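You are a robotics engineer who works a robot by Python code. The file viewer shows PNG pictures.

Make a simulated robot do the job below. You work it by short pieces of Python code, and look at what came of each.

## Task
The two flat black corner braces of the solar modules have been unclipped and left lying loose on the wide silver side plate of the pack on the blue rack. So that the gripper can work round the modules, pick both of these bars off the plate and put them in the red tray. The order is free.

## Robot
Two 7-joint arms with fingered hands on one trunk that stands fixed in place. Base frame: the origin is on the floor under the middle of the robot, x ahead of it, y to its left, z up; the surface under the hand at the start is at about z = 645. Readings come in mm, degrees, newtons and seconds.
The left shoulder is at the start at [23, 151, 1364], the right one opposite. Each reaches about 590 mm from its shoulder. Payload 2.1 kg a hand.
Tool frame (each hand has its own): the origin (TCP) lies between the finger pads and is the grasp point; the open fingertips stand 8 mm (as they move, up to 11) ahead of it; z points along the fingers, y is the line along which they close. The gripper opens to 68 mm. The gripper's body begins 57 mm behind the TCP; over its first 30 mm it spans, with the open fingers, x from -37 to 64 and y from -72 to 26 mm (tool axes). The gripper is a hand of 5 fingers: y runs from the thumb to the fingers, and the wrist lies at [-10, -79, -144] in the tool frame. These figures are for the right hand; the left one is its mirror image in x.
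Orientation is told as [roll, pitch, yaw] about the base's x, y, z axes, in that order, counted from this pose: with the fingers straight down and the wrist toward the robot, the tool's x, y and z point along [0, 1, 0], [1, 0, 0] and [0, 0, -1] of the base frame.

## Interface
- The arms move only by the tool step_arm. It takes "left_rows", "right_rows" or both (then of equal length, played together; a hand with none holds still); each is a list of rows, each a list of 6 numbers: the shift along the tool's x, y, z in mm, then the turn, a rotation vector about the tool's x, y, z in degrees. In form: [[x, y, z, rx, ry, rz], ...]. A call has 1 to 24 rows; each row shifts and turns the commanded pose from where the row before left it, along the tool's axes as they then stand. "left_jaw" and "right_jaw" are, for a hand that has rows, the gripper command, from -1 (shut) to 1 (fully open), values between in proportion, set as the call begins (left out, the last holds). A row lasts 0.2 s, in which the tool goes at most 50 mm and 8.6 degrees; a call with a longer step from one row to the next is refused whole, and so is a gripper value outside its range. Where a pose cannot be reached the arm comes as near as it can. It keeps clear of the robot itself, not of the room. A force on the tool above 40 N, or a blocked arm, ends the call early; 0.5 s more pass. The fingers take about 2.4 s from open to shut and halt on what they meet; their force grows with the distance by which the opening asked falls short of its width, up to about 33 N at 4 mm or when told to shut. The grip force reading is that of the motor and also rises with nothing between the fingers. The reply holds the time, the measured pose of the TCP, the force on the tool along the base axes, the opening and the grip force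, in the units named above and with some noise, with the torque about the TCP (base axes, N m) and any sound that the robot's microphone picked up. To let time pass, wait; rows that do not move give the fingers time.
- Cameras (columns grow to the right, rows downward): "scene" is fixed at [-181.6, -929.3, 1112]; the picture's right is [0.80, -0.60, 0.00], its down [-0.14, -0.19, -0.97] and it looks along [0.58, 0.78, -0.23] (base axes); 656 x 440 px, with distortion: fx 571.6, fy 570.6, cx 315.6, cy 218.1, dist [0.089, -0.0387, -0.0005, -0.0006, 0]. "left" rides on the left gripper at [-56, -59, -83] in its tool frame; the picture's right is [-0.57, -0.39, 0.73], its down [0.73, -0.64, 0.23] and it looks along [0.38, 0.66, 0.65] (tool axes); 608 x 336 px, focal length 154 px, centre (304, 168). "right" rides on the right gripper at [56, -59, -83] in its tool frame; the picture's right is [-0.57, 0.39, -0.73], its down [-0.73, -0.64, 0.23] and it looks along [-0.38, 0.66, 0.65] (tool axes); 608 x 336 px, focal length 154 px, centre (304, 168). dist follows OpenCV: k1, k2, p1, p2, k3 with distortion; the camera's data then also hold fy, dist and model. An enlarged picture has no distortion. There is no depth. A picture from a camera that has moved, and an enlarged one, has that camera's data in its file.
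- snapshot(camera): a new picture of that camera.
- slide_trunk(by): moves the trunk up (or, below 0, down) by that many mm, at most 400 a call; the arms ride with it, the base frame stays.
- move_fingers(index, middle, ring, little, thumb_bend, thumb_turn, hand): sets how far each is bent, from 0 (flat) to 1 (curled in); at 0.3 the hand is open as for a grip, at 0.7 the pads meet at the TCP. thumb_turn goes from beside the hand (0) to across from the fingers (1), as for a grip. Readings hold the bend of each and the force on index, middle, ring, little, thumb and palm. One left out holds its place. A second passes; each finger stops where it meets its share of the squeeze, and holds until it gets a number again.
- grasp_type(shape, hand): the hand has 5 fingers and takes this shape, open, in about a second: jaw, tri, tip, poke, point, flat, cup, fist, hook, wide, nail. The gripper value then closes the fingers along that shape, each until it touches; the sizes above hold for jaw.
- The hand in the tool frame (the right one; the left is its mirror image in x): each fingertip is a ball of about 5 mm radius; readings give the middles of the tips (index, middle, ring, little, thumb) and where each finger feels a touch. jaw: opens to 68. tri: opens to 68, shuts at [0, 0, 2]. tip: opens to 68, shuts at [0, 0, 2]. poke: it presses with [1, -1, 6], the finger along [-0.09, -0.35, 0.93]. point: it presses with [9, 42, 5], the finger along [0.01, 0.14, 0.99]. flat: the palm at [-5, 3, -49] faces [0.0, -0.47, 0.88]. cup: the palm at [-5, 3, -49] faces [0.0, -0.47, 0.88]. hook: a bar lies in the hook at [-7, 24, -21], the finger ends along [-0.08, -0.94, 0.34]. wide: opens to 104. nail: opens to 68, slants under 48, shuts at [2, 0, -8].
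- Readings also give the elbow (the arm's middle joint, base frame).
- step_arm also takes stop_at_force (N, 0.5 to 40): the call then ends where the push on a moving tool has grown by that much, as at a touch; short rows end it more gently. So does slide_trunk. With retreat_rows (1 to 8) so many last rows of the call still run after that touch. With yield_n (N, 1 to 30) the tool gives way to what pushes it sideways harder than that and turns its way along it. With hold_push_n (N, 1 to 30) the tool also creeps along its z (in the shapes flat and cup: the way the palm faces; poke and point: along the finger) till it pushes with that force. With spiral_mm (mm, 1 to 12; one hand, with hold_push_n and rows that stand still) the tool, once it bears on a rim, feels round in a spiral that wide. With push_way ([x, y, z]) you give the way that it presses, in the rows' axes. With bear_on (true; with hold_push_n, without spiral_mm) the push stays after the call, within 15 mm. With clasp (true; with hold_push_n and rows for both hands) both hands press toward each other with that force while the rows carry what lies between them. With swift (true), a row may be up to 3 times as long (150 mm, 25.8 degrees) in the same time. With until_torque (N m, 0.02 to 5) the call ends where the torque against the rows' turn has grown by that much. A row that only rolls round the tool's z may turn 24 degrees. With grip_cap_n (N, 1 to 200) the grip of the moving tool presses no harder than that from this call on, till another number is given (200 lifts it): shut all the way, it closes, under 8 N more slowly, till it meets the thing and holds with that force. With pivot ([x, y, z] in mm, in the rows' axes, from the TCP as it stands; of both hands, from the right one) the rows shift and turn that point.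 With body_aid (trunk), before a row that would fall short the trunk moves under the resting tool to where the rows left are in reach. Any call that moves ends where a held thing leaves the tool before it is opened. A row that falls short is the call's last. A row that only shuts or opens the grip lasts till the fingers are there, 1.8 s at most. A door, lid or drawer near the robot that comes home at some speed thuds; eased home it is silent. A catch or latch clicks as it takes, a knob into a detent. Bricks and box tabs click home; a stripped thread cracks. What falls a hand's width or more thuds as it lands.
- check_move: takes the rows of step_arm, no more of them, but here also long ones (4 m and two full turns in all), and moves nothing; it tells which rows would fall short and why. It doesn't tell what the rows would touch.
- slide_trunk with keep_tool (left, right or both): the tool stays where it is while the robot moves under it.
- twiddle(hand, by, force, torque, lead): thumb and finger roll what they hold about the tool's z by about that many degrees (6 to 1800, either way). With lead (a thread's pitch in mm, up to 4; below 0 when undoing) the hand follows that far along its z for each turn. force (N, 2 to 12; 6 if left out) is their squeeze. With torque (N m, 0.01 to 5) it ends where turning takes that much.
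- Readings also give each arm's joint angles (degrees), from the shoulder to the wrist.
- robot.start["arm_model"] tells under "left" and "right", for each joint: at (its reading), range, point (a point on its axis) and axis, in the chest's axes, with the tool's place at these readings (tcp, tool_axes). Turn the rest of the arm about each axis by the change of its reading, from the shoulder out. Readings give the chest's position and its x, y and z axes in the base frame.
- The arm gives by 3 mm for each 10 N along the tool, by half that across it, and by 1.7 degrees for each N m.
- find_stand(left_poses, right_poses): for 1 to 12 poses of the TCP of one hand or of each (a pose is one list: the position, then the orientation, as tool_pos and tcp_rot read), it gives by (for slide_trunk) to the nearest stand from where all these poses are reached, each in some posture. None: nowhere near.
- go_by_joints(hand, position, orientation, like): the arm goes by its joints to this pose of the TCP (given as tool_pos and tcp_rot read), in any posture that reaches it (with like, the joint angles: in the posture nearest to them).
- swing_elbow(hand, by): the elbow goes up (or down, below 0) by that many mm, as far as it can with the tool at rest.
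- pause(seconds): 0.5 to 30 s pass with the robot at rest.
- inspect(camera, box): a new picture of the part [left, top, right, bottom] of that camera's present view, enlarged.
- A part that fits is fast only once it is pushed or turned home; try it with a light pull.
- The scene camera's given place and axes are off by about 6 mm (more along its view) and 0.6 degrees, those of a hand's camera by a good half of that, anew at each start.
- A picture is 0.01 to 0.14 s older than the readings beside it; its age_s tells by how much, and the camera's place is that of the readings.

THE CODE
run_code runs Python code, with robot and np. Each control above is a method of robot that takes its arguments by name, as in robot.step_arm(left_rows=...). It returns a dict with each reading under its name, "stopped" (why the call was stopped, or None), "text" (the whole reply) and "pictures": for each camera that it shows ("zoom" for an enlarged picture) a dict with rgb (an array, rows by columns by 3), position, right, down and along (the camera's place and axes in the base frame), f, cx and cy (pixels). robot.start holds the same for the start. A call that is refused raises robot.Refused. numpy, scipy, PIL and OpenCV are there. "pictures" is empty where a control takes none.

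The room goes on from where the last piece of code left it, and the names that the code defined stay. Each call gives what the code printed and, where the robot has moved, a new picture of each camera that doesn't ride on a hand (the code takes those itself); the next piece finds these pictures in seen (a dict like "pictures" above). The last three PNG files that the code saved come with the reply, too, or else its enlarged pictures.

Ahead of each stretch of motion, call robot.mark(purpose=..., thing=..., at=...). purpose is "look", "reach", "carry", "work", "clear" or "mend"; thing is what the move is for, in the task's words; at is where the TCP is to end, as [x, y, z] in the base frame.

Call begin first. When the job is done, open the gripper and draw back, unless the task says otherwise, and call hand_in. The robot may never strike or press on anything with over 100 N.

Request:
begin()

```text
The code runs in /workdir/runs/start0.
time: 0.0
left_tool_pos: [205.6, -36.3, 1117.8]
left_tcp_rot: [0.2, 0.1, 0.0]
left_force: [0.6, 0.0, -0.5]
left_ft_torque: [0.01, 0.02, -0.01]
left_gripper_width: 67.5
left_grasp_force: 0.0
left_shape: jaw
left_bend: [0.3, 0.3, 0.3, 0.3, 0.3, 0.97]
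left_finger forces: [0.0, 0.0, 0.0, 0.0, 0.0, 0.0]
left_fingertips: [[-4.3, 38.2, 2.1], [6.4, 39.8, 2.8], [17.9, 38.4, -0.4], [28.5, 36.9, -12.4], [-0.3, -39.1, 1.0]]
left_joint angles: [15.0, 4.2, -68.3, 129.2, -21.7, -114.9, 57.5]
left_elbow: [88.5, 144.1, 1152.6]
right_tool_pos: [209.8, -306.5, 1051.9]
right_tcp_rot: [0.1, 0.1, 0.0]
right_force: [-0.5, -0.4, 0.0]
right_ft_torque: [-0.02, 0.02, -0.01]
right_gripper_width: 68.1
right_grasp_force: 0.0
right_shape: jaw
right_bend: [0.3, 0.3, 0.3, 0.3, 0.3, 0.97]
right_finger forces: [0.0, 0.1, 0.0, 0.0, 0.0, 0.0]
right_fingertips: [[3.2, 37.5, 1.5], [-6.6, 39.3, 3.2], [-17.8, 39.4, 0.0], [-27.8, 37.4, -12.5], [-0.4, -39.3, 1.1]]
right_joint angles: [-60.8, 65.0, 22.8, 119.1, 31.8, -29.1, 37.6]
right_elbow: [-39.6, -354.9, 1304.0]
trunk travel left (down, up): [-602.0, 301.0]
chest position: [5.2, -2.4, 1364.0]
chest axes: [[0.9999, 0.0, -0.0151], [0.0, 1.0, 0.0021], [0.0151, -0.0021, 0.9999]]
at 0 s; pictures: scene
```

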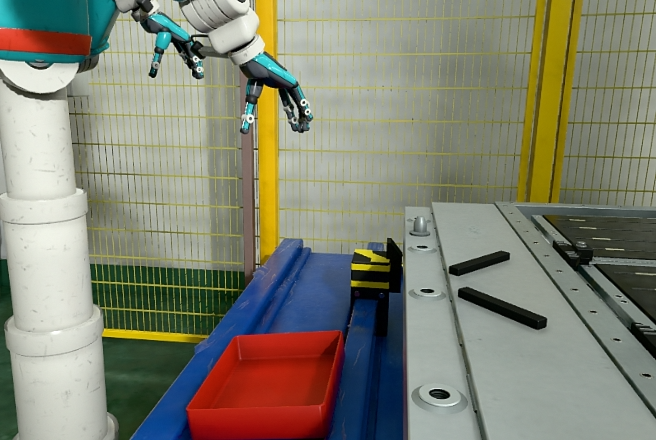

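```python
from PIL import Image
import json
print(robot.start.keys())
def meta(p): return {k:(np.round(v,4).tolist() if isinstance(v,(list,np.ndarray,float)) else v) for k,v in p.items() if k!='rgb'}
S=robot.start['pictures']['scene']; print(meta(S))
print(robot.start['arm_model'])
r=robot.snapshot(camera='right'); R0=r['pictures']['right']; print(meta(R0))
r=robot.snapshot(camera='left'); L0=r['pictures']['left']; print(meta(L0))
def save(p,n,s=1):
    im=Image.fromarray(np.asarray(p['rgb']).astype('uint8'))
    if s!=1: im=im.resize((int(im.width*s),int(im.height*s)),Image.LANCZOS)
    im.save(n)
save(R0,'r0.png',2); save(L0,'l0.png',2); save(S,'s0.png',2)
```

```text
dict_keys(['stopped', 'text', 'time', 'left_tool_pos', 'left_tcp_rot', 'left_force', 'left_ft_torque', 'left_gripper_width', 'left_grasp_force', 'left_shape', 'left_bend', 'left_finger forces', 'left_fingertips', 'left_joint angles', 'left_elbow', 'right_tool_pos', 'right_tcp_rot', 'right_force', 'right_ft_torque', 'right_gripper_width', 'right_grasp_force', 'right_shape', 'right_bend', 'right_finger forces', 'right_fingertips', 'right_joint angles', 'right_elbow', 'trunk travel left (down, up)', 'chest position', 'chest axes', 'pictures', 'arm_model'])
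{'position': [-181.6, -929.3, 1112.0], 'right': [0.8031, -0.5959, 0.0], 'down': [-0.138, -0.1859, -0.9728], 'along': [0.5797, 0.7813, -0.2315], 'f': 571.6, 'cx': 315.6, 'cy': 218.1, 'fy': 570.6, 'dist': [0.089, -0.0387, -0.0005, -0.0006, 0.0], 'model': 'radial', 'age_s': 0.125}
{'left': {'at': [15.02, 4.18, -68.33, 129.24, -21.67, -114.95, 57.5], 'range': [[-66.0, 170.0], [-23.0, 147.0], [-147.0, 147.0], [2.0, 144.0], [-164.0, 164.0], [-115.0, 115.0], [-172.0, 172.0]], 'point': [[18.0, 94.6, 0.0], [18.0, 153.8, -0.1], [35.0, 158.4, -63.2], [84.2, 145.7, -209.6], [103.4, 83.0, -187.1], [120.6, -21.5, -100.1], [154.4, -21.6, -143.5]], 'axis': [[0.0, -1.0, 0.0021], [0.9654, 0.0005, 0.2606], [-0.2599, -0.0708, 0.963], [-0.8902, -0.3689, -0.2674], [-0.1254, 0.7626, -0.6345], [-0.6655, -0.539, -0.5163], [-0.6142, 0.0025, 0.7891]], 'slides': [False, False, False, False, False, False, False], 'tcp': [202.1, -31.9, -242.6], 'tool_axes': [[0.0, 1.0, -0.0032], [0.9999, 0.0001, 0.0156], [0.0156, -0.0032, -0.9999]]}, 'right': {'at': [-60.84, 64.97, 22.77, 119.09, 31.84, -29.11, 37.63], 'range': [[-66.0, 170.0], [-23.0, 147.0], [-147.0, 147.0], [2.0, 144.0], [-164.0, 164.0], [-115.0, 115.0], [-172.0, 172.0]], 'point': [[18.0, -88.8, 0.4], [18.0, -147.9, 0.5], [-6.2, -207.3, -12.9], [-43.5, -350.1, -60.2], [11.9, -353.1, -101.8], [127.1, -312.5, -164.0], [160.9, -312.6, -207.4]], 'axis': [[0.0, -1.0, 0.0021], [-0.4885, 0.0019, 0.8726], [-0.3692, -0.9065, -0.2047], [0.54, -0.3885, 0.7467], [0.8405, 0.2964, -0.4536], [0.4825, -0.7903, 0.3776], [0.6143, -0.0019, -0.7891]], 'slides': [False, False, False, False, False, False, False], 'tcp': [208.6, -303.0, -306.6], 'tool_axes': [[-0.001, 1.0, -0.0032], [0.9999, 0.001, 0.0157], [0.0157, -0.0032, -0.9999]]}}
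{'position': [151.9, -253.8, 1135.2], 'right': [0.389, -0.567, 0.726], 'down': [-0.6391, -0.7337, -0.2305], 'along': [0.6634, -0.3744, -0.6479], 'f': 154.1, 'cx': 304.0, 'cy': 168.0, 'age_s': 0.125}
{'position': [145.9, -93.0, 1199.4], 'right': [-0.3885, -0.5645, -0.7283], 'down': [-0.6403, 0.7338, -0.2273], 'along': [0.6627, 0.378, -0.6465], 'f': 154.1, 'cx': 304.0, 'cy': 168.0, 'age_s': 0.135}
at 0 s; pictures: r0.png, l0.png, s0.png
```

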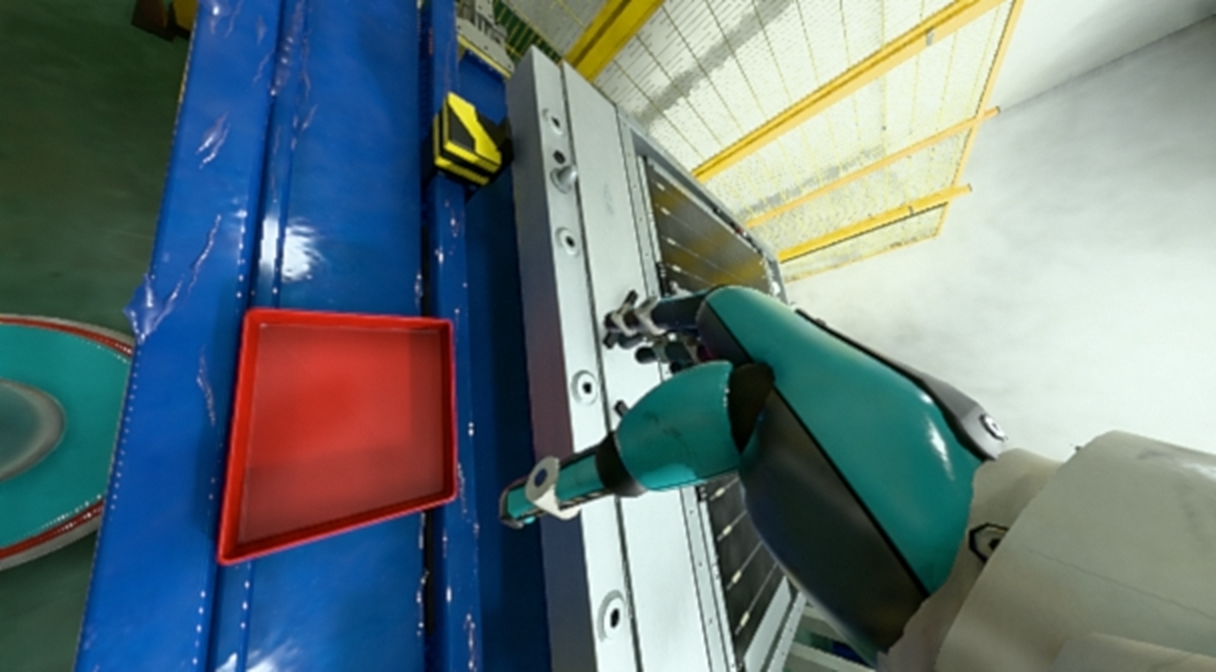

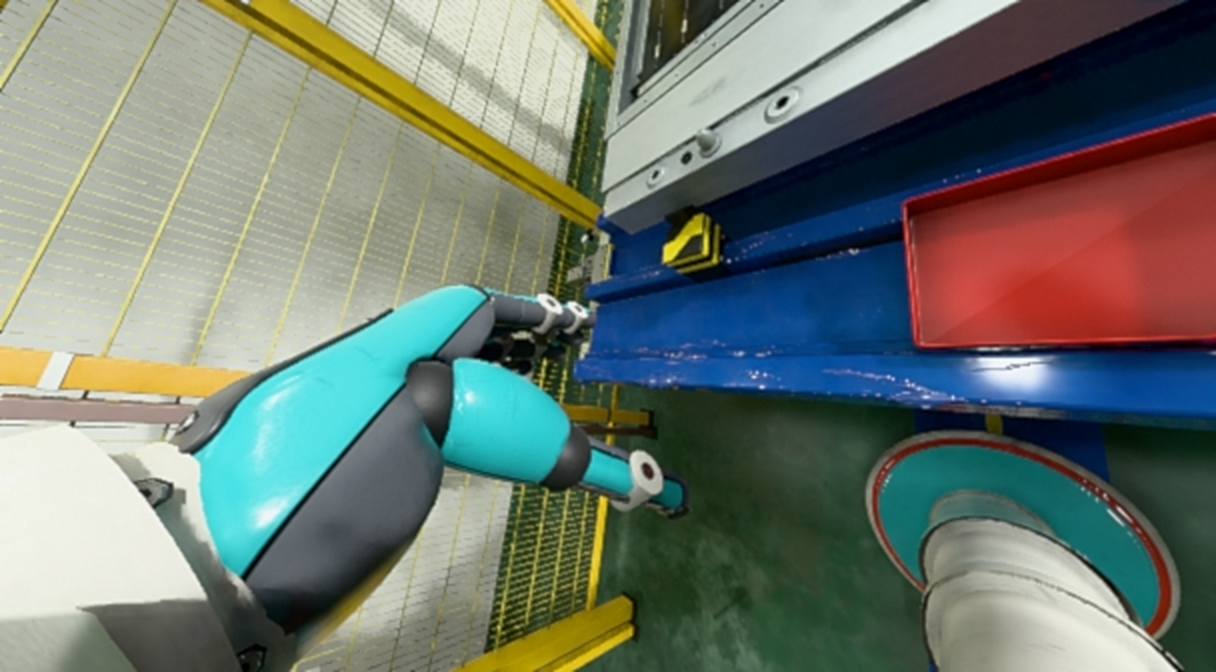

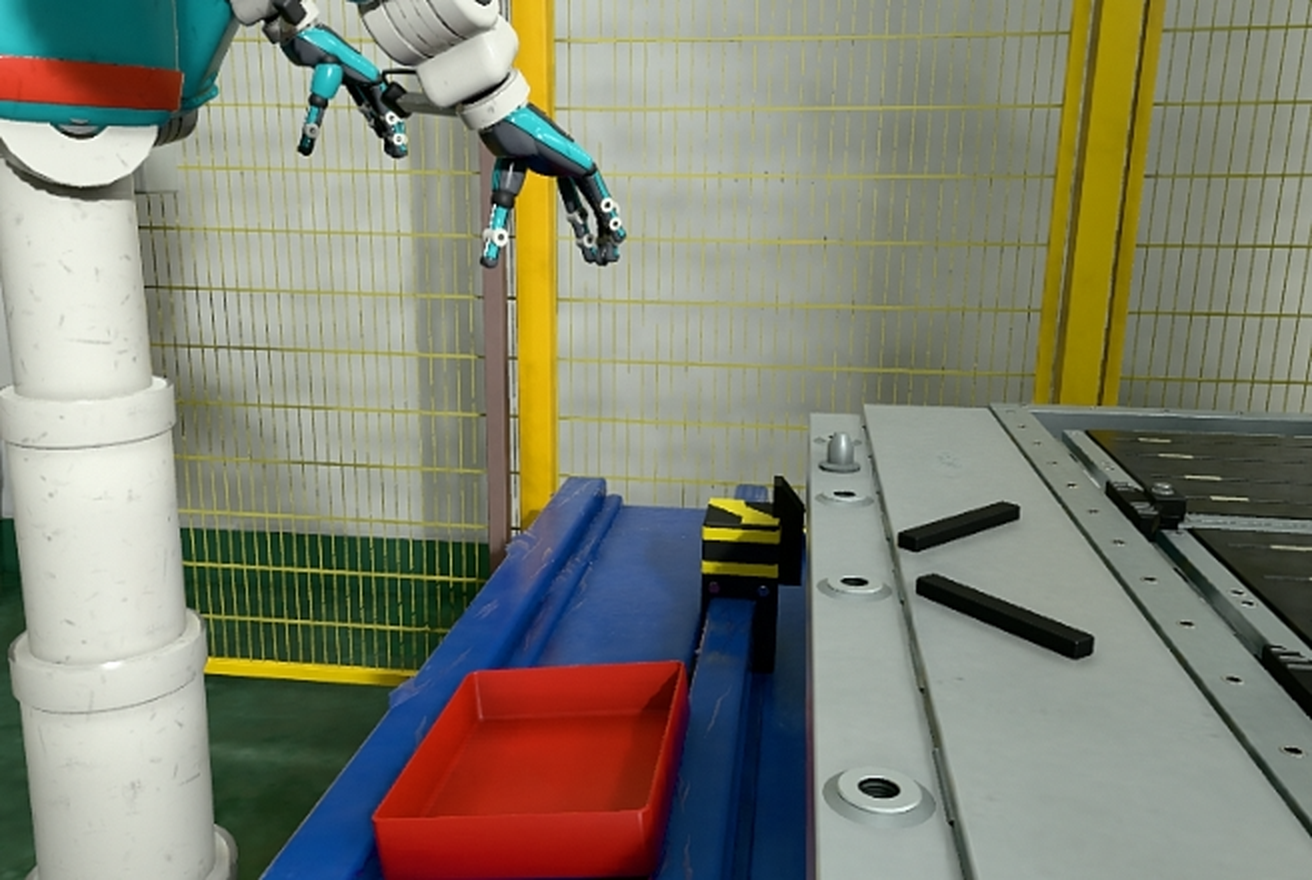

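```python
def zoom(cam,box,n=None):
    r=robot.inspect(camera=cam,box=box); p=r['pictures']['zoom']; print(n,p['rgb'].shape,meta(p))
    if n: save(p,n)
    return p
Z1=zoom('scene',[400,230,560,340],'z1.png')
Z2=zoom('right',[260,130,360,230],'z2.png')
Z3=zoom('scene',[390,190,656,440],'z3.png')
```

```text
z1.png (444, 656, 3) {'position': [-181.6, -929.3, 1112.0], 'right': [0.8031, -0.5959, 0.0], 'down': [-0.138, -0.1859, -0.9728], 'along': [0.5797, 0.7813, -0.2315], 'f': 2313.2, 'cx': -329.8, 'cy': -47.9, 'age_s': 0.125}
z2.png (336, 608, 3) {'position': [151.9, -253.8, 1135.2], 'right': [0.389, -0.567, 0.726], 'down': [-0.6391, -0.7337, -0.2305], 'along': [0.6634, -0.3744, -0.6479], 'f': 517.7, 'cx': 283.8, 'cy': 127.7, 'age_s': 0.125}
z3.png (444, 656, 3) {'position': [-181.6, -929.3, 1112.0], 'right': [0.8031, -0.5959, 0.0], 'down': [-0.138, -0.1859, -0.9728], 'along': [0.5797, 0.7813, -0.2315], 'f': 1024.6, 'cx': 55.2, 'cy': 50.2, 'age_s': 0.125}
at 0 s; pictures: z1.png, z2.png, z3.png
```

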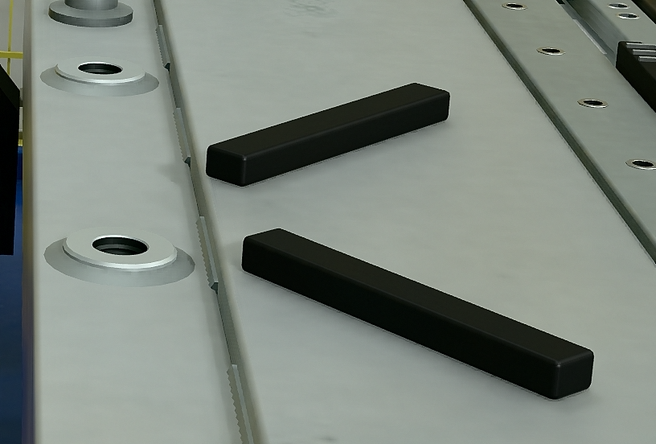

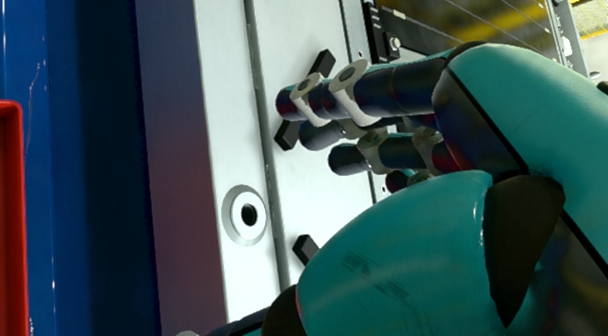

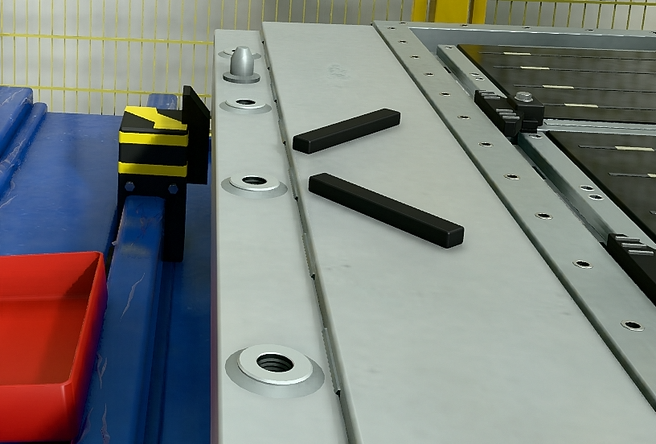

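```python
import cv2
np.set_printoptions(precision=1,suppress=True)
def ray(p,u,v):
    if 'dist' in p and p['dist'] is not None:
        K=np.array([[p['f'],0,p['cx']],[0,p.get('fy',p['f']),p['cy']],[0,0,1.]])
        x,y=cv2.undistortPoints(np.array([[[u,v]]],float),K,np.array(p['dist'],float))[0,0]
    else: x,y=(u-p['cx'])/p['f'],(v-p['cy'])/p['f']
    d=np.array(p['right'])*x+np.array(p['down'])*y+np.array(p['along'])
    return np.array(p['position'],float),d/np.linalg.norm(d)
def tri(*obs):
    A=np.zeros((3,3));b=np.zeros(3);rs=[ray(*o) for o in obs]
    for o,d in rs:
        M=np.eye(3)-np.outer(d,d);A+=M;b+=M@o
    X=np.linalg.solve(A,b)
    return X,[round(float(np.linalg.norm(np.cross(X-o,d))),1) for o,d in rs]
def onz(p,u,v,z):
    o,d=ray(p,u,v);return o+d*(z-o[2])/d[2]
def proj(p,X):
    X=np.array(X,float)-np.array(p['position']);c=np.array([X@np.array(p['right']),X@np.array(p['down']),X@np.array(p['along'])])
    if p.get('dist') is not None:
        K=np.array([[p['f'],0,p['cx']],[0,p.get('fy',p['f']),p['cy']],[0,0,1.]])
        return cv2.projectPoints(c[None],np.zeros(3),np.zeros(3),K,np.array(p['dist'],float))[0][0,0]
    return np.array([p['cx']+p['f']*c[0]/c[2],p['cy']+p['f']*c[1]/c[2]])
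print('ring2',tri((Z1,120,245),(Z2,249,214)))
print('ring3',tri((Z3,274,363),(R0,615/2,617/2)))
print('ring1',tri((Z1,100,69),(R0,569/2,241/2),(L0,784/2,103/2)))
print('ring1 RL',tri((R0,569/2,241/2),(L0,784/2,103/2)))
print('tray',tri((S,236,336),(R0,123.5,155),(L0,458,172.5)))
print('tray',tri((S,341.5,330.5),(R0,226.5,160),(L0,452.5,101)))
print('tray',tri((S,323,406),(R0,228,249)))
print('tray',tri((S,187,409),(R0,111,281)))
print('A far end',tri((Z1,432,87),(Z2,331,53)))
print('A near end',tri((Z1,226,152),(Z2,284,143)))
print('B end',tri((Z1,262,233),(Z2,303,239)))
Z4=zoom('scene',[440,235,520,290],'z4.png')
Z5=zoom('scene',[450,275,555,340],'z5.png')
Z6=zoom('right',[285,140,340,212],'z6.png')
```

```text
ring2 (array([ 366.2, -438.7,  840.3]), [1.2, 1.2])
ring3 (array([ 182.9, -622.7,  840.9]), [0.4, 0.4])
ring1 (array([ 514.4, -290.5,  840.8]), [1.1, 4.4, 3.5])
ring1 RL (array([ 506.4, -287.9,  847.4]), [3.6, 3.6])
tray (array([ 232.7, -151.7,  705.7]), [0.2, 4.7, 4.6])
tray (array([ 357.1, -274.9,  727.4]), [1.7, 1.0, 2.8])
tray (array([ 201.3, -428.3,  726.1]), [0.1, 0.1])
tray (array([  79.4, -304.1,  706.4]), [0.1, 0.1])
A far end (array([ 559.8, -419.1,  854.6]), [1.9, 1.9])
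A near end (array([ 431.7, -425.7,  854.9]), [2.7, 2.7])
B end (array([ 379. , -485.9,  855.5]), [1.4, 1.4])
z4.png (444, 656, 3) {'position': [-181.6, -929.3, 1112.0], 'right': [0.8031, -0.5959, 0.0], 'down': [-0.138, -0.1859, -0.9728], 'along': [0.5797, 0.7813, -0.2315], 'f': 4616.1, 'cx': -989.2, 'cy': -135.4, 'age_s': 0.125}
z5.png (444, 656, 3) {'position': [-181.6, -929.3, 1112.0], 'right': [0.8031, -0.5959, 0.0], 'down': [-0.138, -0.1859, -0.9728], 'along': [0.5797, 0.7813, -0.2315], 'f': 3649.2, 'cx': -851.7, 'cy': -344.6, 'age_s': 0.125}
z6.png (336, 608, 3) {'position': [151.9, -253.8, 1135.2], 'right': [0.389, -0.567, 0.726], 'down': [-0.6391, -0.7337, -0.2305], 'along': [0.6634, -0.3744, -0.6479], 'f': 719.0, 'cx': 264.3, 'cy': 130.7, 'age_s': 0.125}
at 0 s; pictures: z4.png, z5.png, z6.png
```

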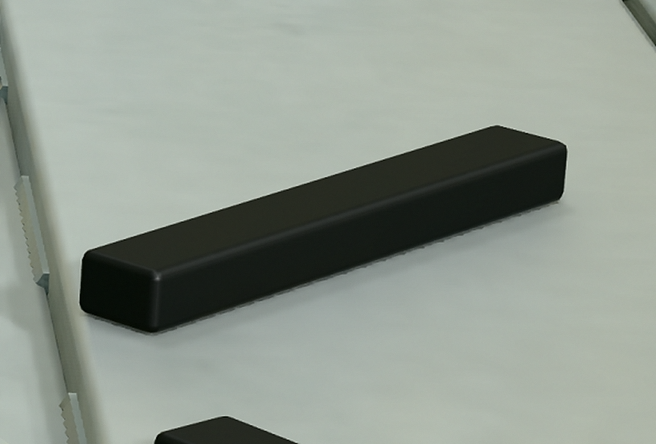

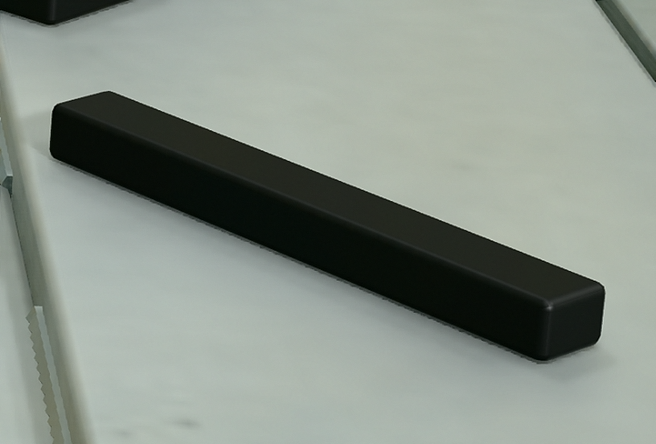

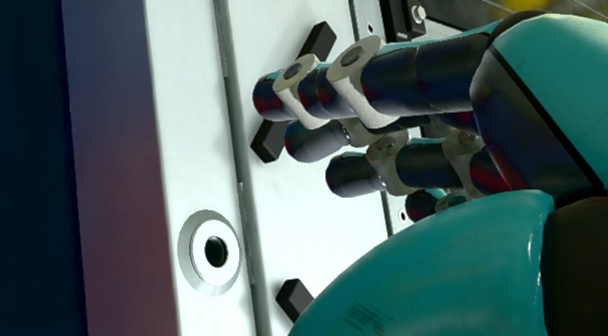

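```python
from scipy.optimize import least_squares
from scipy.spatial.transform import Rotation as Rot
for zt in (850,855):
    A=[onz(Z4,*q,zt) for q in [(83,251),(157,274),(569,143),(497,123)]]
    B=[onz(Z5,*q,zt) for q in [(52,105),(549,307),(607,284),(109,89)]]
    for n,c in (('A',A),('B',B)):
        c=np.array(c);print(n,c.tolist().__len__(),np.round(c[:,:2]).tolist(),c.mean(0),[round(np.linalg.norm(c[i]-c[(i+1)%4]),1) for i in range(4)])
    print('dirA',np.degrees(np.arctan2(*((A[2]+A[3]-A[0]-A[1])[[1,0]]))),'dirB',np.degrees(np.arctan2(*((B[1]+B[2]-B[0]-B[3])[[1,0]]))))
    for h in (10,11,12,13): print(h,proj(Z4,A[1]-[0,0,h]),proj(Z5,B[1]-[0,0,h]))
Z7=zoom('scene',[170,310,370,440],'z7.png')
Z8=zoom('right',[90,140,250,295],'z8.png')
Z9=zoom('left',[430,40,608,190],'z9.png')
```

```text
A 4 [[450.0, -404.0], [451.0, -421.0], [579.0, -416.0], [579.0, -399.0]] [ 514.8 -409.8  850. ] [np.float64(16.7), np.float64(128.5), np.float64(16.8), np.float64(129.2)]
B 4 [[386.0, -474.0], [377.0, -593.0], [394.0, -594.0], [403.0, -475.0]] [ 390.1 -533.9  850. ] [np.float64(120.1), np.float64(17.5), np.float64(119.5), np.float64(16.9)]
dirA 2.3192641635829703 dirB -94.48994020264567
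10 [153.7 326.9] [543.9 359.1]
11 [153.4 332.2] [543.4 364.3]
12 [153.  337.5] [542.9 369.5]
13 [152.7 342.8] [542.4 374.7]
A 4 [[438.0, -414.0], [439.0, -430.0], [565.0, -425.0], [565.0, -409.0]] [ 501.6 -419.7  855. ] [np.float64(16.3), np.float64(126.1), np.float64(16.5), np.float64(126.7)]
B 4 [[375.0, -483.0], [366.0, -600.0], [383.0, -600.0], [392.0, -483.0]] [ 379.2 -541.5  855. ] [np.float64(117.8), np.float64(17.2), np.float64(117.2), np.float64(16.6)]
dirA 2.3192641635829725 dirB -94.48994020264566
10 [153.6 327.9] [543.8 360.1]
11 [153.3 333.3] [543.3 365.4]
12 [153.  338.7] [542.8 370.7]
13 [152.6 344.1] [542.3 376. ]
z7.png (444, 656, 3) {'position': [-181.6, -929.3, 1112.0], 'right': [0.8031, -0.5959, 0.0], 'down': [-0.138, -0.1859, -0.9728], 'along': [0.5797, 0.7813, -0.2315], 'f': 1886.4, 'cx': 476.7, 'cy': -291.2, 'age_s': 0.125}
z8.png (336, 608, 3) {'position': [151.9, -253.8, 1135.2], 'right': [0.389, -0.567, 0.726], 'down': [-0.6391, -0.7337, -0.2305], 'along': [0.6634, -0.3744, -0.6479], 'f': 334.0, 'cx': 594.5, 'cy': 60.7, 'age_s': 0.125}
z9.png (336, 608, 3) {'position': [145.9, -93.0, 1199.4], 'right': [-0.3885, -0.5645, -0.7283], 'down': [-0.6403, 0.7338, -0.2273], 'along': [0.6627, 0.378, -0.6465], 'f': 345.1, 'cx': -73.0, 'cy': 286.7, 'age_s': 0.135}
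at 0 s; pictures: z7.png, z8.png, z9.png
```

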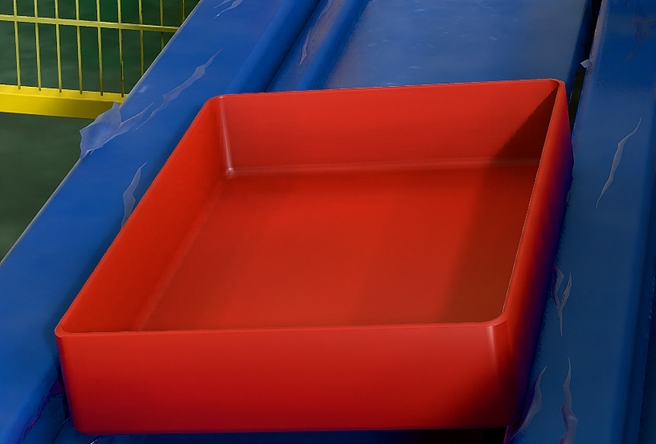

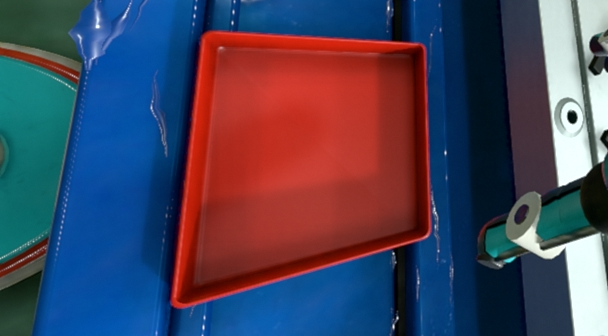

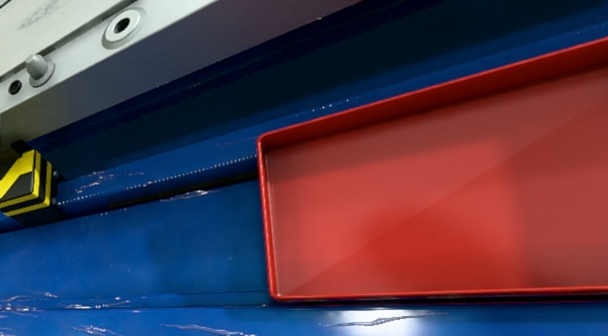

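```python
print('floor corner',tri((Z7,230,175),(Z8,221,49)))
for a,b in [((213,97),(204,33)),((562,80),(425,45)),((499,322),(431,235)),((57,333),(173,307))]: print(tri((Z7,*a),(Z8,*b)))
def fs(poses):
    try:
        r=robot.find_stand(right_poses=poses); return r['text']
    except robot.Refused as e: return 'REF '+str(e)
for n,p in [('A',[503,-419,852,0,0,-87.7]),('B',[380,-541,852,0,0,-4.5]),('T',[218,-290,680,0,0,-45])]:
    print(n,fs([p]))
for t in (10,20,30,40,50):
    print('A tilt',t,fs([[503,-419,852,t,0,-87.7]]))
    print('B tilt',t,fs([[380,-541,852,-t,0,-4.5]]))
```

```text
floor corner (array([ 233.4, -162. ,  666.9]), [0.6, 0.6])
(array([ 229.1, -153.2,  706.8]), [1.5, 1.5])
(array([ 354.2, -275.3,  726.5]), [0.7, 0.7])
(array([ 201.9, -427.6,  727. ]), [0.8, 0.8])
(array([  78.6, -303.6,  706. ]), [0.7, 0.7])
A by: None
B by: None
T by: -300.0
A tilt 10 by: None
B tilt 10 by: None
A tilt 20 by: None
B tilt 20 by: None
A tilt 30 by: None
B tilt 30 by: None
A tilt 40 by: -400.0
B tilt 40 by: -400.0
A tilt 50 by: -500.0
B tilt 50 by: -400.0
at 0 s; pictures: scene
```

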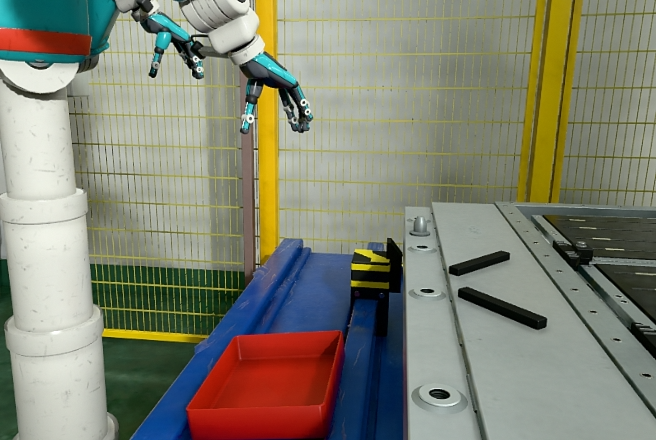

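```python
AM=robot.start['arm_model']['right']
Rref=np.array([[0,1,0],[1,0,0],[0,0,-1.]]).T
def Rof(rpy): return Rot.from_euler('xyz',rpy,degrees=True).as_matrix()@Rref
def rpyof(R): return Rot.from_matrix(R@Rref.T).as_euler('xyz',degrees=True)
CH0=np.array(robot.start['chest position']); CA0=np.array(robot.start['chest axes']).T
def fk(q,ch=CH0,ca=CA0):
    R=np.eye(3);t=np.zeros(3);pts=[]
    for i in range(7):
        a=np.array(AM['axis'][i]);a=a/np.linalg.norm(a);p=np.array(AM['point'][i])
        pts.append(ch+ca@(R@p+t))
        Ri=Rot.from_rotvec(a*np.radians(q[i]-AM['at'][i])).as_matrix()
        t=R@(p-Ri@p)+t;R=R@Ri
    return ch+ca@(R@np.array(AM['tcp'])+t), ca@R@np.array(AM['tool_axes']).T, np.array(pts)
q0=np.array(AM['at'])
print(fk(q0))
for e in (2,10,15,20,25,30,35,40,50):
    q=q0.copy();q[3]=e;P=fk(q)[2];print(e,round(np.linalg.norm(P[5]-P[1]),1),end='; ')
print()
SH=fk(q0)[2][1]
W=np.array([-10,-79,-144.])
cA=np.array([503,-419,852.]);dA=2.3;cB=np.array([380,-541,852.]);dB=-94.5
u=lambda a:np.array([np.cos(np.radians(a)),np.sin(np.radians(a)),0])
for n,c,d,y0,sg in (('A',cA,dA,-87.7,1),('B',cB,dB,-4.5,-1)):
  for roll in (20,25,30,35):
    for pitch in (5,10):
      for yo in (0,8):
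        R=Rof([sg*roll,-pitch,y0+sg*yo])
        out=[np.linalg.norm(c-off*u(d)+R@W-(SH-[0,0,370])) for off in (0,10,20,30)]
        print(n,roll,pitch,yo,np.array(out),'wz',round((c+R@W)[2]))
# rack edge
print('paint flake',tri((Z7,82,130),(Z8,70,32)),tri((Z7,80,157),(Z8,87,70)))
Z10=zoom('scene',[0,0,240,160],'z10.png')
Z11=zoom('scene',[130,220,430,420],'z11.png')
```

```text
(array([ 209.1, -304.8, 1053.6]), array([[-0.,  1.,  0.],
       [ 1.,  0., -0.],
       [-0.,  0., -1.]]), array([[  23.2,  -91.2, 1363.9],
       [  23.2, -150.3, 1363.9],
       [  -1.2, -209.7, 1350.8],
       [ -39.2, -352.4, 1303.7],
       [  15.6, -355.3, 1261.3],
       [ 129.8, -314.6, 1197.4],
       [ 163. , -314.6, 1153.5]]))
2 420.9; 10 422.9; 15 423.1; 20 422.5; 25 421.1; 30 418.9; 35 415.9; 40 412.1; 50 402.2; 
A 20 5 0 [455.4 446.4 437.5 428.6] wz 977
A 20 5 8 [448.8 439.9 431.1 422.4] wz 977
A 20 10 0 [451.4 442.3 433.3 424.3] wz 968
A 20 10 8 [443.2 434.2 425.4 416.5] wz 968
A 25 5 0 [445.8 436.8 428.  419.2] wz 971
A 25 5 8 [440.2 431.4 422.7 414. ] wz 971
A 25 10 0 [441.9 432.9 424.  415.1] wz 963
A 25 10 8 [434.8 426.  417.2 408.5] wz 963
A 30 5 0 [436.8 428.  419.2 410.4] wz 964
A 30 5 8 [432.3 423.6 415.  406.5] wz 964
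A 30 10 0 [433.3 424.3 415.5 406.6] wz 956
A 30 10 8 [427.3 418.6 409.9 401.3] wz 956
A 35 5 0 [428.8 420.  411.2 402.6] wz 957
A 35 5 8 [425.3 416.7 408.2 399.8] wz 957
A 35 10 0 [425.5 416.7 407.9 399.1] wz 949
A 35 10 8 [420.7 412.1 403.5 395. ] wz 949
B 20 5 0 [436.9 429.6 422.4 415.4] wz 983
B 20 5 8 [432.5 425.4 418.4 411.5] wz 983
B 20 10 0 [429.8 422.4 415.1 407.8] wz 975
B 20 10 8 [424.  416.8 409.8 402.8] wz 975
B 25 5 0 [428.6 421.4 414.4 407.4] wz 979
B 25 5 8 [425.7 418.8 411.9 405.3] wz 979
B 25 10 0 [421.6 414.3 407.1 400.1] wz 971
B 25 10 8 [417.5 410.4 403.5 396.7] wz 971
B 30 5 0 [420.8 413.8 406.9 400.1] wz 974
B 30 5 8 [419.5 412.7 406.1 399.6] wz 974
B 30 10 0 [414.1 407.  400.  393.1] wz 966
B 30 10 8 [411.6 404.7 398.  391.4] wz 966
B 35 5 0 [413.8 406.9 400.2 393.6] wz 968
B 35 5 8 [414.  407.4 401.  394.7] wz 968
B 35 10 0 [407.4 400.4 393.6 386.8] wz 960
B 35 10 8 [406.5 399.8 393.3 386.9] wz 960
paint flake (array([ 179.9, -106.8,  685.3]), [0.8, 0.8]) (array([ 166.2, -134.7,  685.9]), [0.4, 0.4])
z10.png (444, 656, 3) {'position': [-181.6, -929.3, 1112.0], 'right': [0.8031, -0.5959, 0.0], 'down': [-0.138, -0.1859, -0.9728], 'along': [0.5797, 0.7813, -0.2315], 'f': 1598.4, 'cx': 862.8, 'cy': 602.4, 'age_s': 0.125}
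z11.png (444, 656, 3) {'position': [-181.6, -929.3, 1112.0], 'right': [0.8031, -0.5959, 0.0], 'down': [-0.138, -0.1859, -0.9728], 'along': [0.5797, 0.7813, -0.2315], 'f': 1258.6, 'cx': 404.8, 'cy': -0.7, 'age_s': 0.125}
at 0 s; pictures: z10.png, z11.png
```

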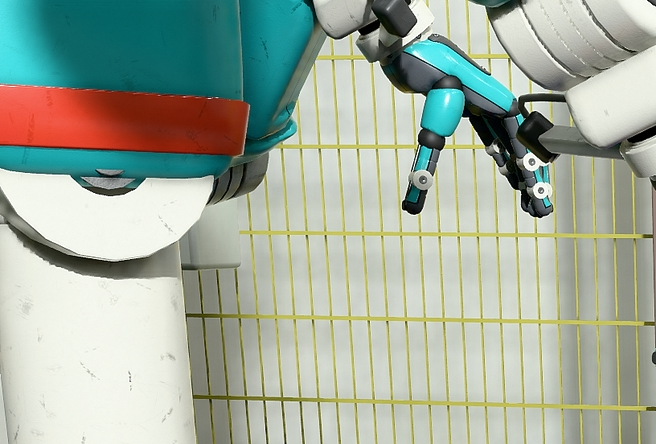

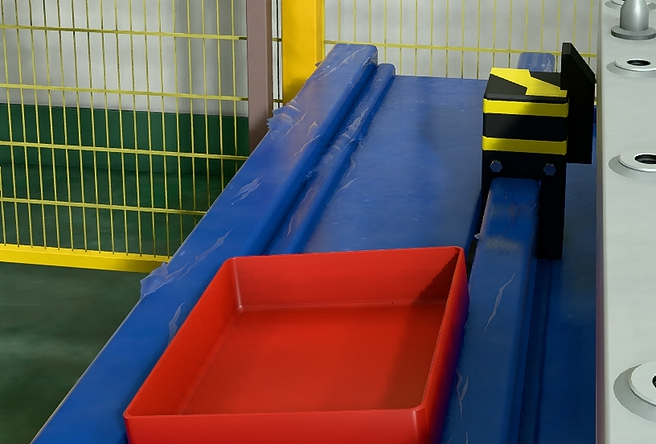

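```python
def show(r):
    global last
    last=r
    print('stopped',r['stopped'],'t',r['time'])
    for k in ('right_tool_pos','right_tcp_rot','right_force','right_ft_torque','right_gripper_width','right_grasp_force','right_bend','right_finger forces','right_fingertips','right_joint angles','right_elbow','left_tool_pos','chest position'): print(' ',k,r.get(k))
    ex=[l for l in r['text'].split('\n') if not any(l.startswith(k+':') for k in robot.start.keys())]
    print(' extra:',ex)
robot.mark(purpose='reach',thing='first black corner brace',at=[381,-526,852])
r=robot.slide_trunk(by=-260,keep_tool='right');show(r)
if r['stopped'] is None and r['right_tool_pos'][2]>1030:
    r=robot.slide_trunk(by=-110);show(r)
    r=robot.grasp_type(shape='tri',hand='right');show(r)
    R1=robot.snapshot(camera='right')['pictures']['right'];save(R1,'r1.png',2)
```

```text
stopped None t 4.3
  right_tool_pos [210.9, -307.8, 1052.6]
  right_tcp_rot [0.1, 0.1, 0.0]
  right_force [0.4, -0.2, 0.2]
  right_ft_torque [0.0, -0.02, 0.0]
  right_gripper_width 68.1
  right_grasp_force 0.1
  right_bend [0.3, 0.3, 0.3, 0.3, 0.3, 0.97]
  right_finger forces [0.0, 0.0, 0.0, 0.0, 0.0, 0.1]
  right_fingertips [[3.2, 37.5, 1.5], [-6.6, 39.3, 3.2], [-17.8, 39.4, 0.0], [-27.8, 37.4, -12.5], [-0.4, -39.3, 1.1]]
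  right_joint angles [-59.5, 64.5, 104.8, 134.4, 96.6, -89.6, 19.5]
  right_elbow [-28.7, -357.9, 1076.5]
  left_tool_pos [204.6, -35.8, 858.8]
  chest position [22.2, -2.0, 1103.8]
 extra: []
stopped None t 6.2
  right_tool_pos [211.1, -306.4, 942.6]
  right_tcp_rot [0.1, 0.0, 0.0]
  right_force [0.0, -0.2, -0.5]
  right_ft_torque [0.02, -0.02, 0.0]
  right_gripper_width 68.1
  right_grasp_force 0.1
  right_bend [0.3, 0.3, 0.3, 0.3, 0.3, 0.97]
  right_finger forces [0.1, 0.0, 0.0, 0.0, 0.0, 0.0]
  right_fingertips [[3.2, 37.5, 1.5], [-6.6, 39.3, 3.2], [-17.8, 39.4, 0.0], [-27.8, 37.4, -12.5], [-0.4, -39.3, 1.1]]
  right_joint angles [-15.3, 62.7, 80.4, 135.8, 92.9, -110.9, 20.1]
  right_elbow [23.0, -354.3, 917.7]
  left_tool_pos [204.0, -36.2, 742.6]
  chest position [36.0, -1.4, 993.5]
 extra: []
stopped None t 7.1
  right_tool_pos [210.4, -308.6, 942.4]
  right_tcp_rot [0.1, 0.1, 0.0]
  right_force [0.4, -0.5, 1.1]
  right_ft_torque [0.02, -0.03, -0.02]
  right_gripper_width 64.6
  right_grasp_force 0.0
  right_bend [0.31, 0.3, 0.92, 0.92, 0.33, 0.97]
  right_finger forces [0.0, 0.1, 0.0, 0.1, 0.0, 0.0]
  right_fingertips [[5.5, 38.6, 2.5], [-6.3, 38.8, 3.4], [-17.4, -4.7, -32.9], [-23.9, -5.9, -36.3], [-0.4, -39.3, 1.1]]
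  right_joint angles [-15.4, 62.7, 80.3, 135.8, 92.7, -110.8, 20.1]
  right_elbow [23.0, -354.3, 917.7]
  left_tool_pos [204.1, -36.2, 742.1]
  chest position [36.1, -1.4, 993.5]
 extra: []
at 7 s; pictures: scene, r1.png
```

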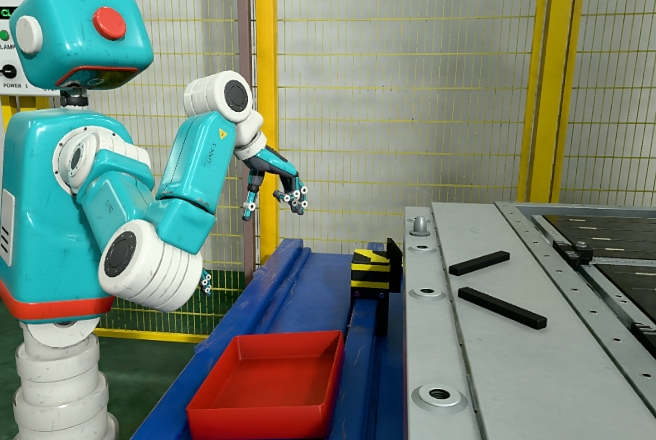

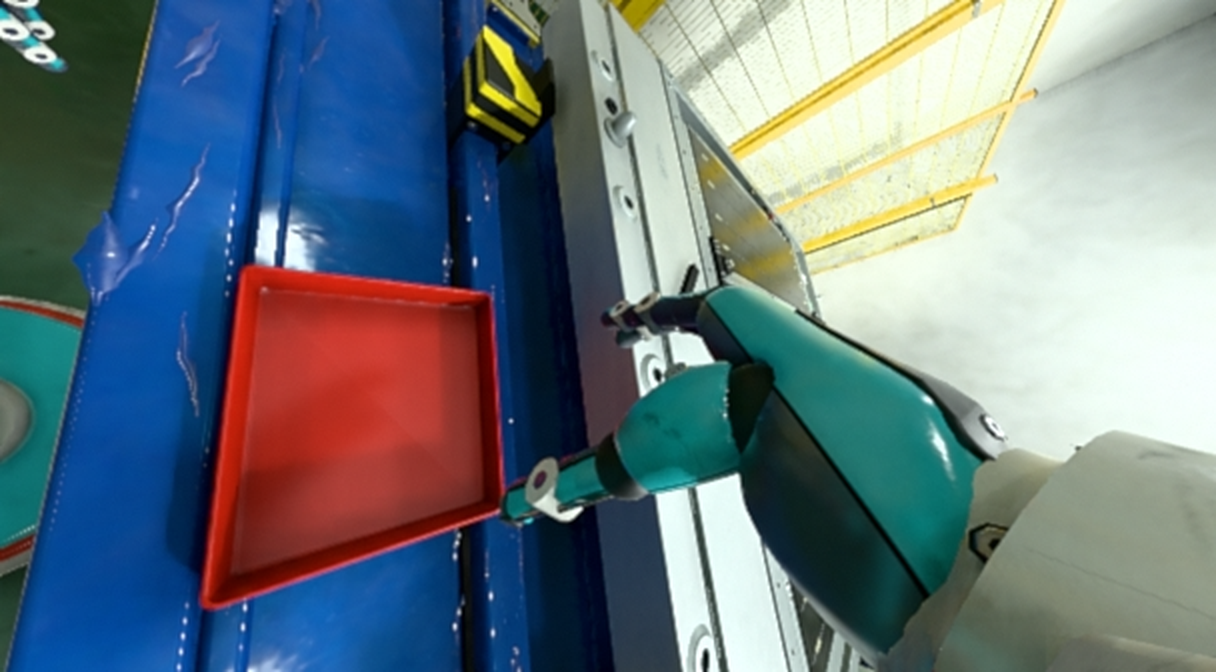

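```python
def chest(r): return np.array(r['chest position']),np.array(r['chest axes']).T
print(last['chest axes'],last['trunk travel left (down, up)'])
f=fk(np.array(last['right_joint angles']),*chest(last));print(f[0],rpyof(f[1]));SH=f[2][1];print(SH)
for n,c,d,y0,sg in (('A',cA,dA,-87.7,1),('B',cB,dB,-4.5,-1)):
  for roll in (10,15,20,25,30):
    for pitch in (5,10):
      for yo in (0,6):
        R=Rof([sg*roll,-pitch,y0+sg*yo])
        out=[np.linalg.norm(c-off*u(d)+R@W-SH) for off in (0,10,20,30)]
        print(n,roll,pitch,yo,np.array(out),'wz',round((c+R@W)[2]))
from scipy.spatial.transform import Slerp
def cur(): return np.array(last['right_tool_pos'],float),Rof(last['right_tcp_rot'])
def rows_of(poses,start=None):
    p,R=start or cur();rows=[]
    for p2,R2 in poses:
        rows.append([float(x) for x in np.r_[R.T@(p2-p),Rot.from_matrix(R.T@R2).as_rotvec(degrees=True)]]);p,R=p2,R2
    return rows
def chk(poses):
    try: print(robot.check_move(right_rows=rows_of(poses))['text'])
    except robot.Refused as e: print('REF',e)
RB=Rof([-18,-6,-6]);RA=Rof([24,-7,-84]);RT=Rof([0,-12,-45])
chk([(np.array([372,-520,885.]),RB),(np.array([381,-531,852.]),RB),(np.array([365,-512,890.]),RB),(np.array([260,-340,880.]),RT),(np.array([235,-310,690.]),RT),(np.array([280,-330,880.]),RT),(np.array([480,-412,885.]),RA),(np.array([492,-419,852.]),RA)])
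```

```text
[[0.9889, 0.0003, -0.1485], [0.0, 1.0, 0.0021], [0.1485, -0.0021, 0.9889]] [-232.0, 671.0]
[ 209.8 -304.1  943.6] [-0.  0.  0.]
[  54.  -149.3  991. ]
A 10 5 0 [448.4 439.4 430.5 421.7] wz 985
A 10 5 6 [441.9 433.  424.2 415.4] wz 985
A 10 10 0 [443.8 434.8 425.7 416.8] wz 976
A 10 10 6 [436.1 427.1 418.2 409.3] wz 976
A 15 5 0 [437.8 428.9 420.  411.2] wz 981
A 15 5 6 [432.1 423.3 414.5 405.8] wz 981
A 15 10 0 [433.3 424.3 415.3 406.4] wz 973
A 15 10 6 [426.4 417.5 408.6 399.8] wz 973
A 20 5 0 [427.7 418.8 410.1 401.3] wz 977
A 20 5 6 [422.8 414.1 405.4 396.8] wz 977
A 20 10 0 [423.3 414.4 405.5 396.7] wz 968
A 20 10 6 [417.2 408.4 399.7 391. ] wz 968
A 25 5 0 [418.2 409.4 400.7 392.1] wz 971
A 25 5 6 [414.1 405.5 396.9 388.4] wz 971
A 25 10 0 [414.  405.2 396.4 387.6] wz 963
A 25 10 6 [408.8 400.1 391.4 382.8] wz 963
A 30 5 0 [409.4 400.7 392.1 383.5] wz 964
A 30 5 6 [406.2 397.6 389.2 380.8] wz 964
A 30 10 0 [405.5 396.8 388.1 379.4] wz 956
A 30 10 6 [401.2 392.6 384.1 375.6] wz 956
B 10 5 0 [438.5 430.6 422.8 415. ] wz 988
B 10 5 6 [432.3 424.5 416.8 409.1] wz 988
B 10 10 0 [431.8 423.8 415.8 407.9] wz 980
B 10 10 6 [424.5 416.6 408.7 401. ] wz 980
B 15 5 0 [428.8 421.  413.2 405.6] wz 986
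B 15 5 6 [423.6 415.9 408.3 400.8] wz 986
B 15 10 0 [422.1 414.1 406.2 398.5] wz 978
B 15 10 6 [415.8 408.  400.3 392.6] wz 978
B 20 5 0 [419.4 411.7 404.1 396.6] wz 983
B 20 5 6 [415.3 407.7 400.3 393. ] wz 983
B 20 10 0 [412.8 404.9 397.2 389.6] wz 975
B 20 10 6 [407.6 399.9 392.3 384.9] wz 975
B 25 5 0 [410.6 403.  395.5 388.2] wz 979
B 25 5 6 [407.5 400.1 392.8 385.7] wz 979
B 25 10 0 [404.  396.3 388.7 381.2] wz 971
B 25 10 6 [400.  392.4 385.  377.8] wz 971
B 30 5 0 [402.3 394.9 387.5 380.3] wz 974
B 30 5 6 [400.4 393.1 386.  379. ] wz 974
B 30 10 0 [396.  388.4 381.  373.7] wz 966
B 30 10 6 [393.1 385.7 378.5 371.4] wz 966
right hand would fall short: row 4, 5, 6 (row 4: joint 4 at its end (1 is at the shoulder); short by 8.0 mm and 2.0 degrees; another posture of the arm reaches the last pose; with body_aid the robot looks for a place from which the rows are in reach)
right fingertips at the last pose, as now bent (base frame): [[502.0, -453.0, 858.0], [491.0, -456.0, 853.0], [462.0, -412.0, 876.0], [454.0, -412.0, 875.0], [488.0, -378.0, 847.0]]
at 7 s; pictures: scene
```

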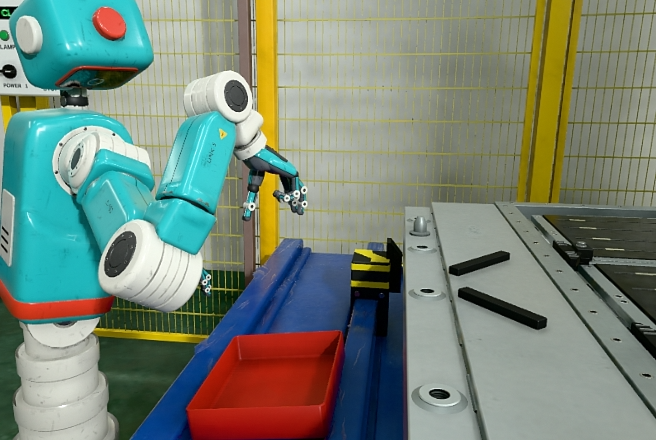

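```python
def line(p2,R2,n,ease=True,start=None):
    p,R=start or cur();sl=Slerp([0,1],Rot.from_matrix([R,R2]));out=[]
    for i in range(1,n+1):
        s=i/n
        if ease: s=0.5*s+0.5*(3*s*s-2*s**3)
        out.append((p+(np.array(p2,float)-p)*s,sl(min(s,1)).as_matrix()))
    return out
RB=Rof([-18,-6,-7])
robot.mark(purpose='reach',thing='first black corner brace',at=[381,-531,852])
r=robot.step_arm(right_rows=rows_of(line([376,-524,884],RB,10)),right_jaw=0.1);show(r)
print(r['pictures'].keys())
R2=robot.snapshot(camera='right')['pictures']['right'];save(R2,'r2.png',2)
Z12=zoom('scene',[430,215,570,340],'z12.png')
Z13=zoom('right',[200,90,380,290],'z13.png')
```

```text
stopped None t 9.7
  right_tool_pos [377.0, -523.1, 886.1]
  right_tcp_rot [-18.1, -5.8, -6.9]
  right_force [0.4, -0.1, -0.2]
  right_ft_torque [-0.01, 0.02, 0.01]
  right_gripper_width 37.5
  right_grasp_force 0.1
  right_bend [0.48, 0.48, 0.95, 0.96, 0.46, 1.0]
  right_finger forces [0.0, 0.0, 0.0, 0.0, 0.0, 0.0]
  right_fingertips [[6.7, 23.3, 3.5], [-6.5, 23.0, 3.0], [-16.7, -5.0, -36.0], [-23.2, -5.0, -41.0], [-0.3, -23.8, 1.4]]
  right_joint angles [-41.4, 104.1, 40.4, 52.7, 103.7, -41.2, -26.0]
  right_elbow [117.2, -359.2, 1022.4]
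  left_tool_pos [204.1, -36.3, 741.0]
  chest position [36.4, -3.2, 994.0]
 extra: ["right joints allow a turn about the tool's z of: [0.0, -10.0]"]
dict_keys([])
z12.png (444, 656, 3) {'position': [-181.6, -929.3, 1112.0], 'right': [0.8031, -0.5959, 0.0], 'down': [-0.138, -0.1859, -0.9728], 'along': [0.5797, 0.7813, -0.2315], 'f': 2038.4, 'cx': -321.7, 'cy': 11.0, 'age_s': 0.105}
z13.png (336, 608, 3) {'position': [322.7, -438.2, 939.4], 'right': [0.2567, -0.3461, 0.9024], 'down': [-0.727, -0.6844, -0.0556], 'along': [0.6368, -0.6417, -0.4273], 'f': 258.9, 'cx': 327.5, 'cy': 131.0, 'age_s': 0.105}
at 10 s; pictures: scene, r2.png, z12.png, z13.png
```

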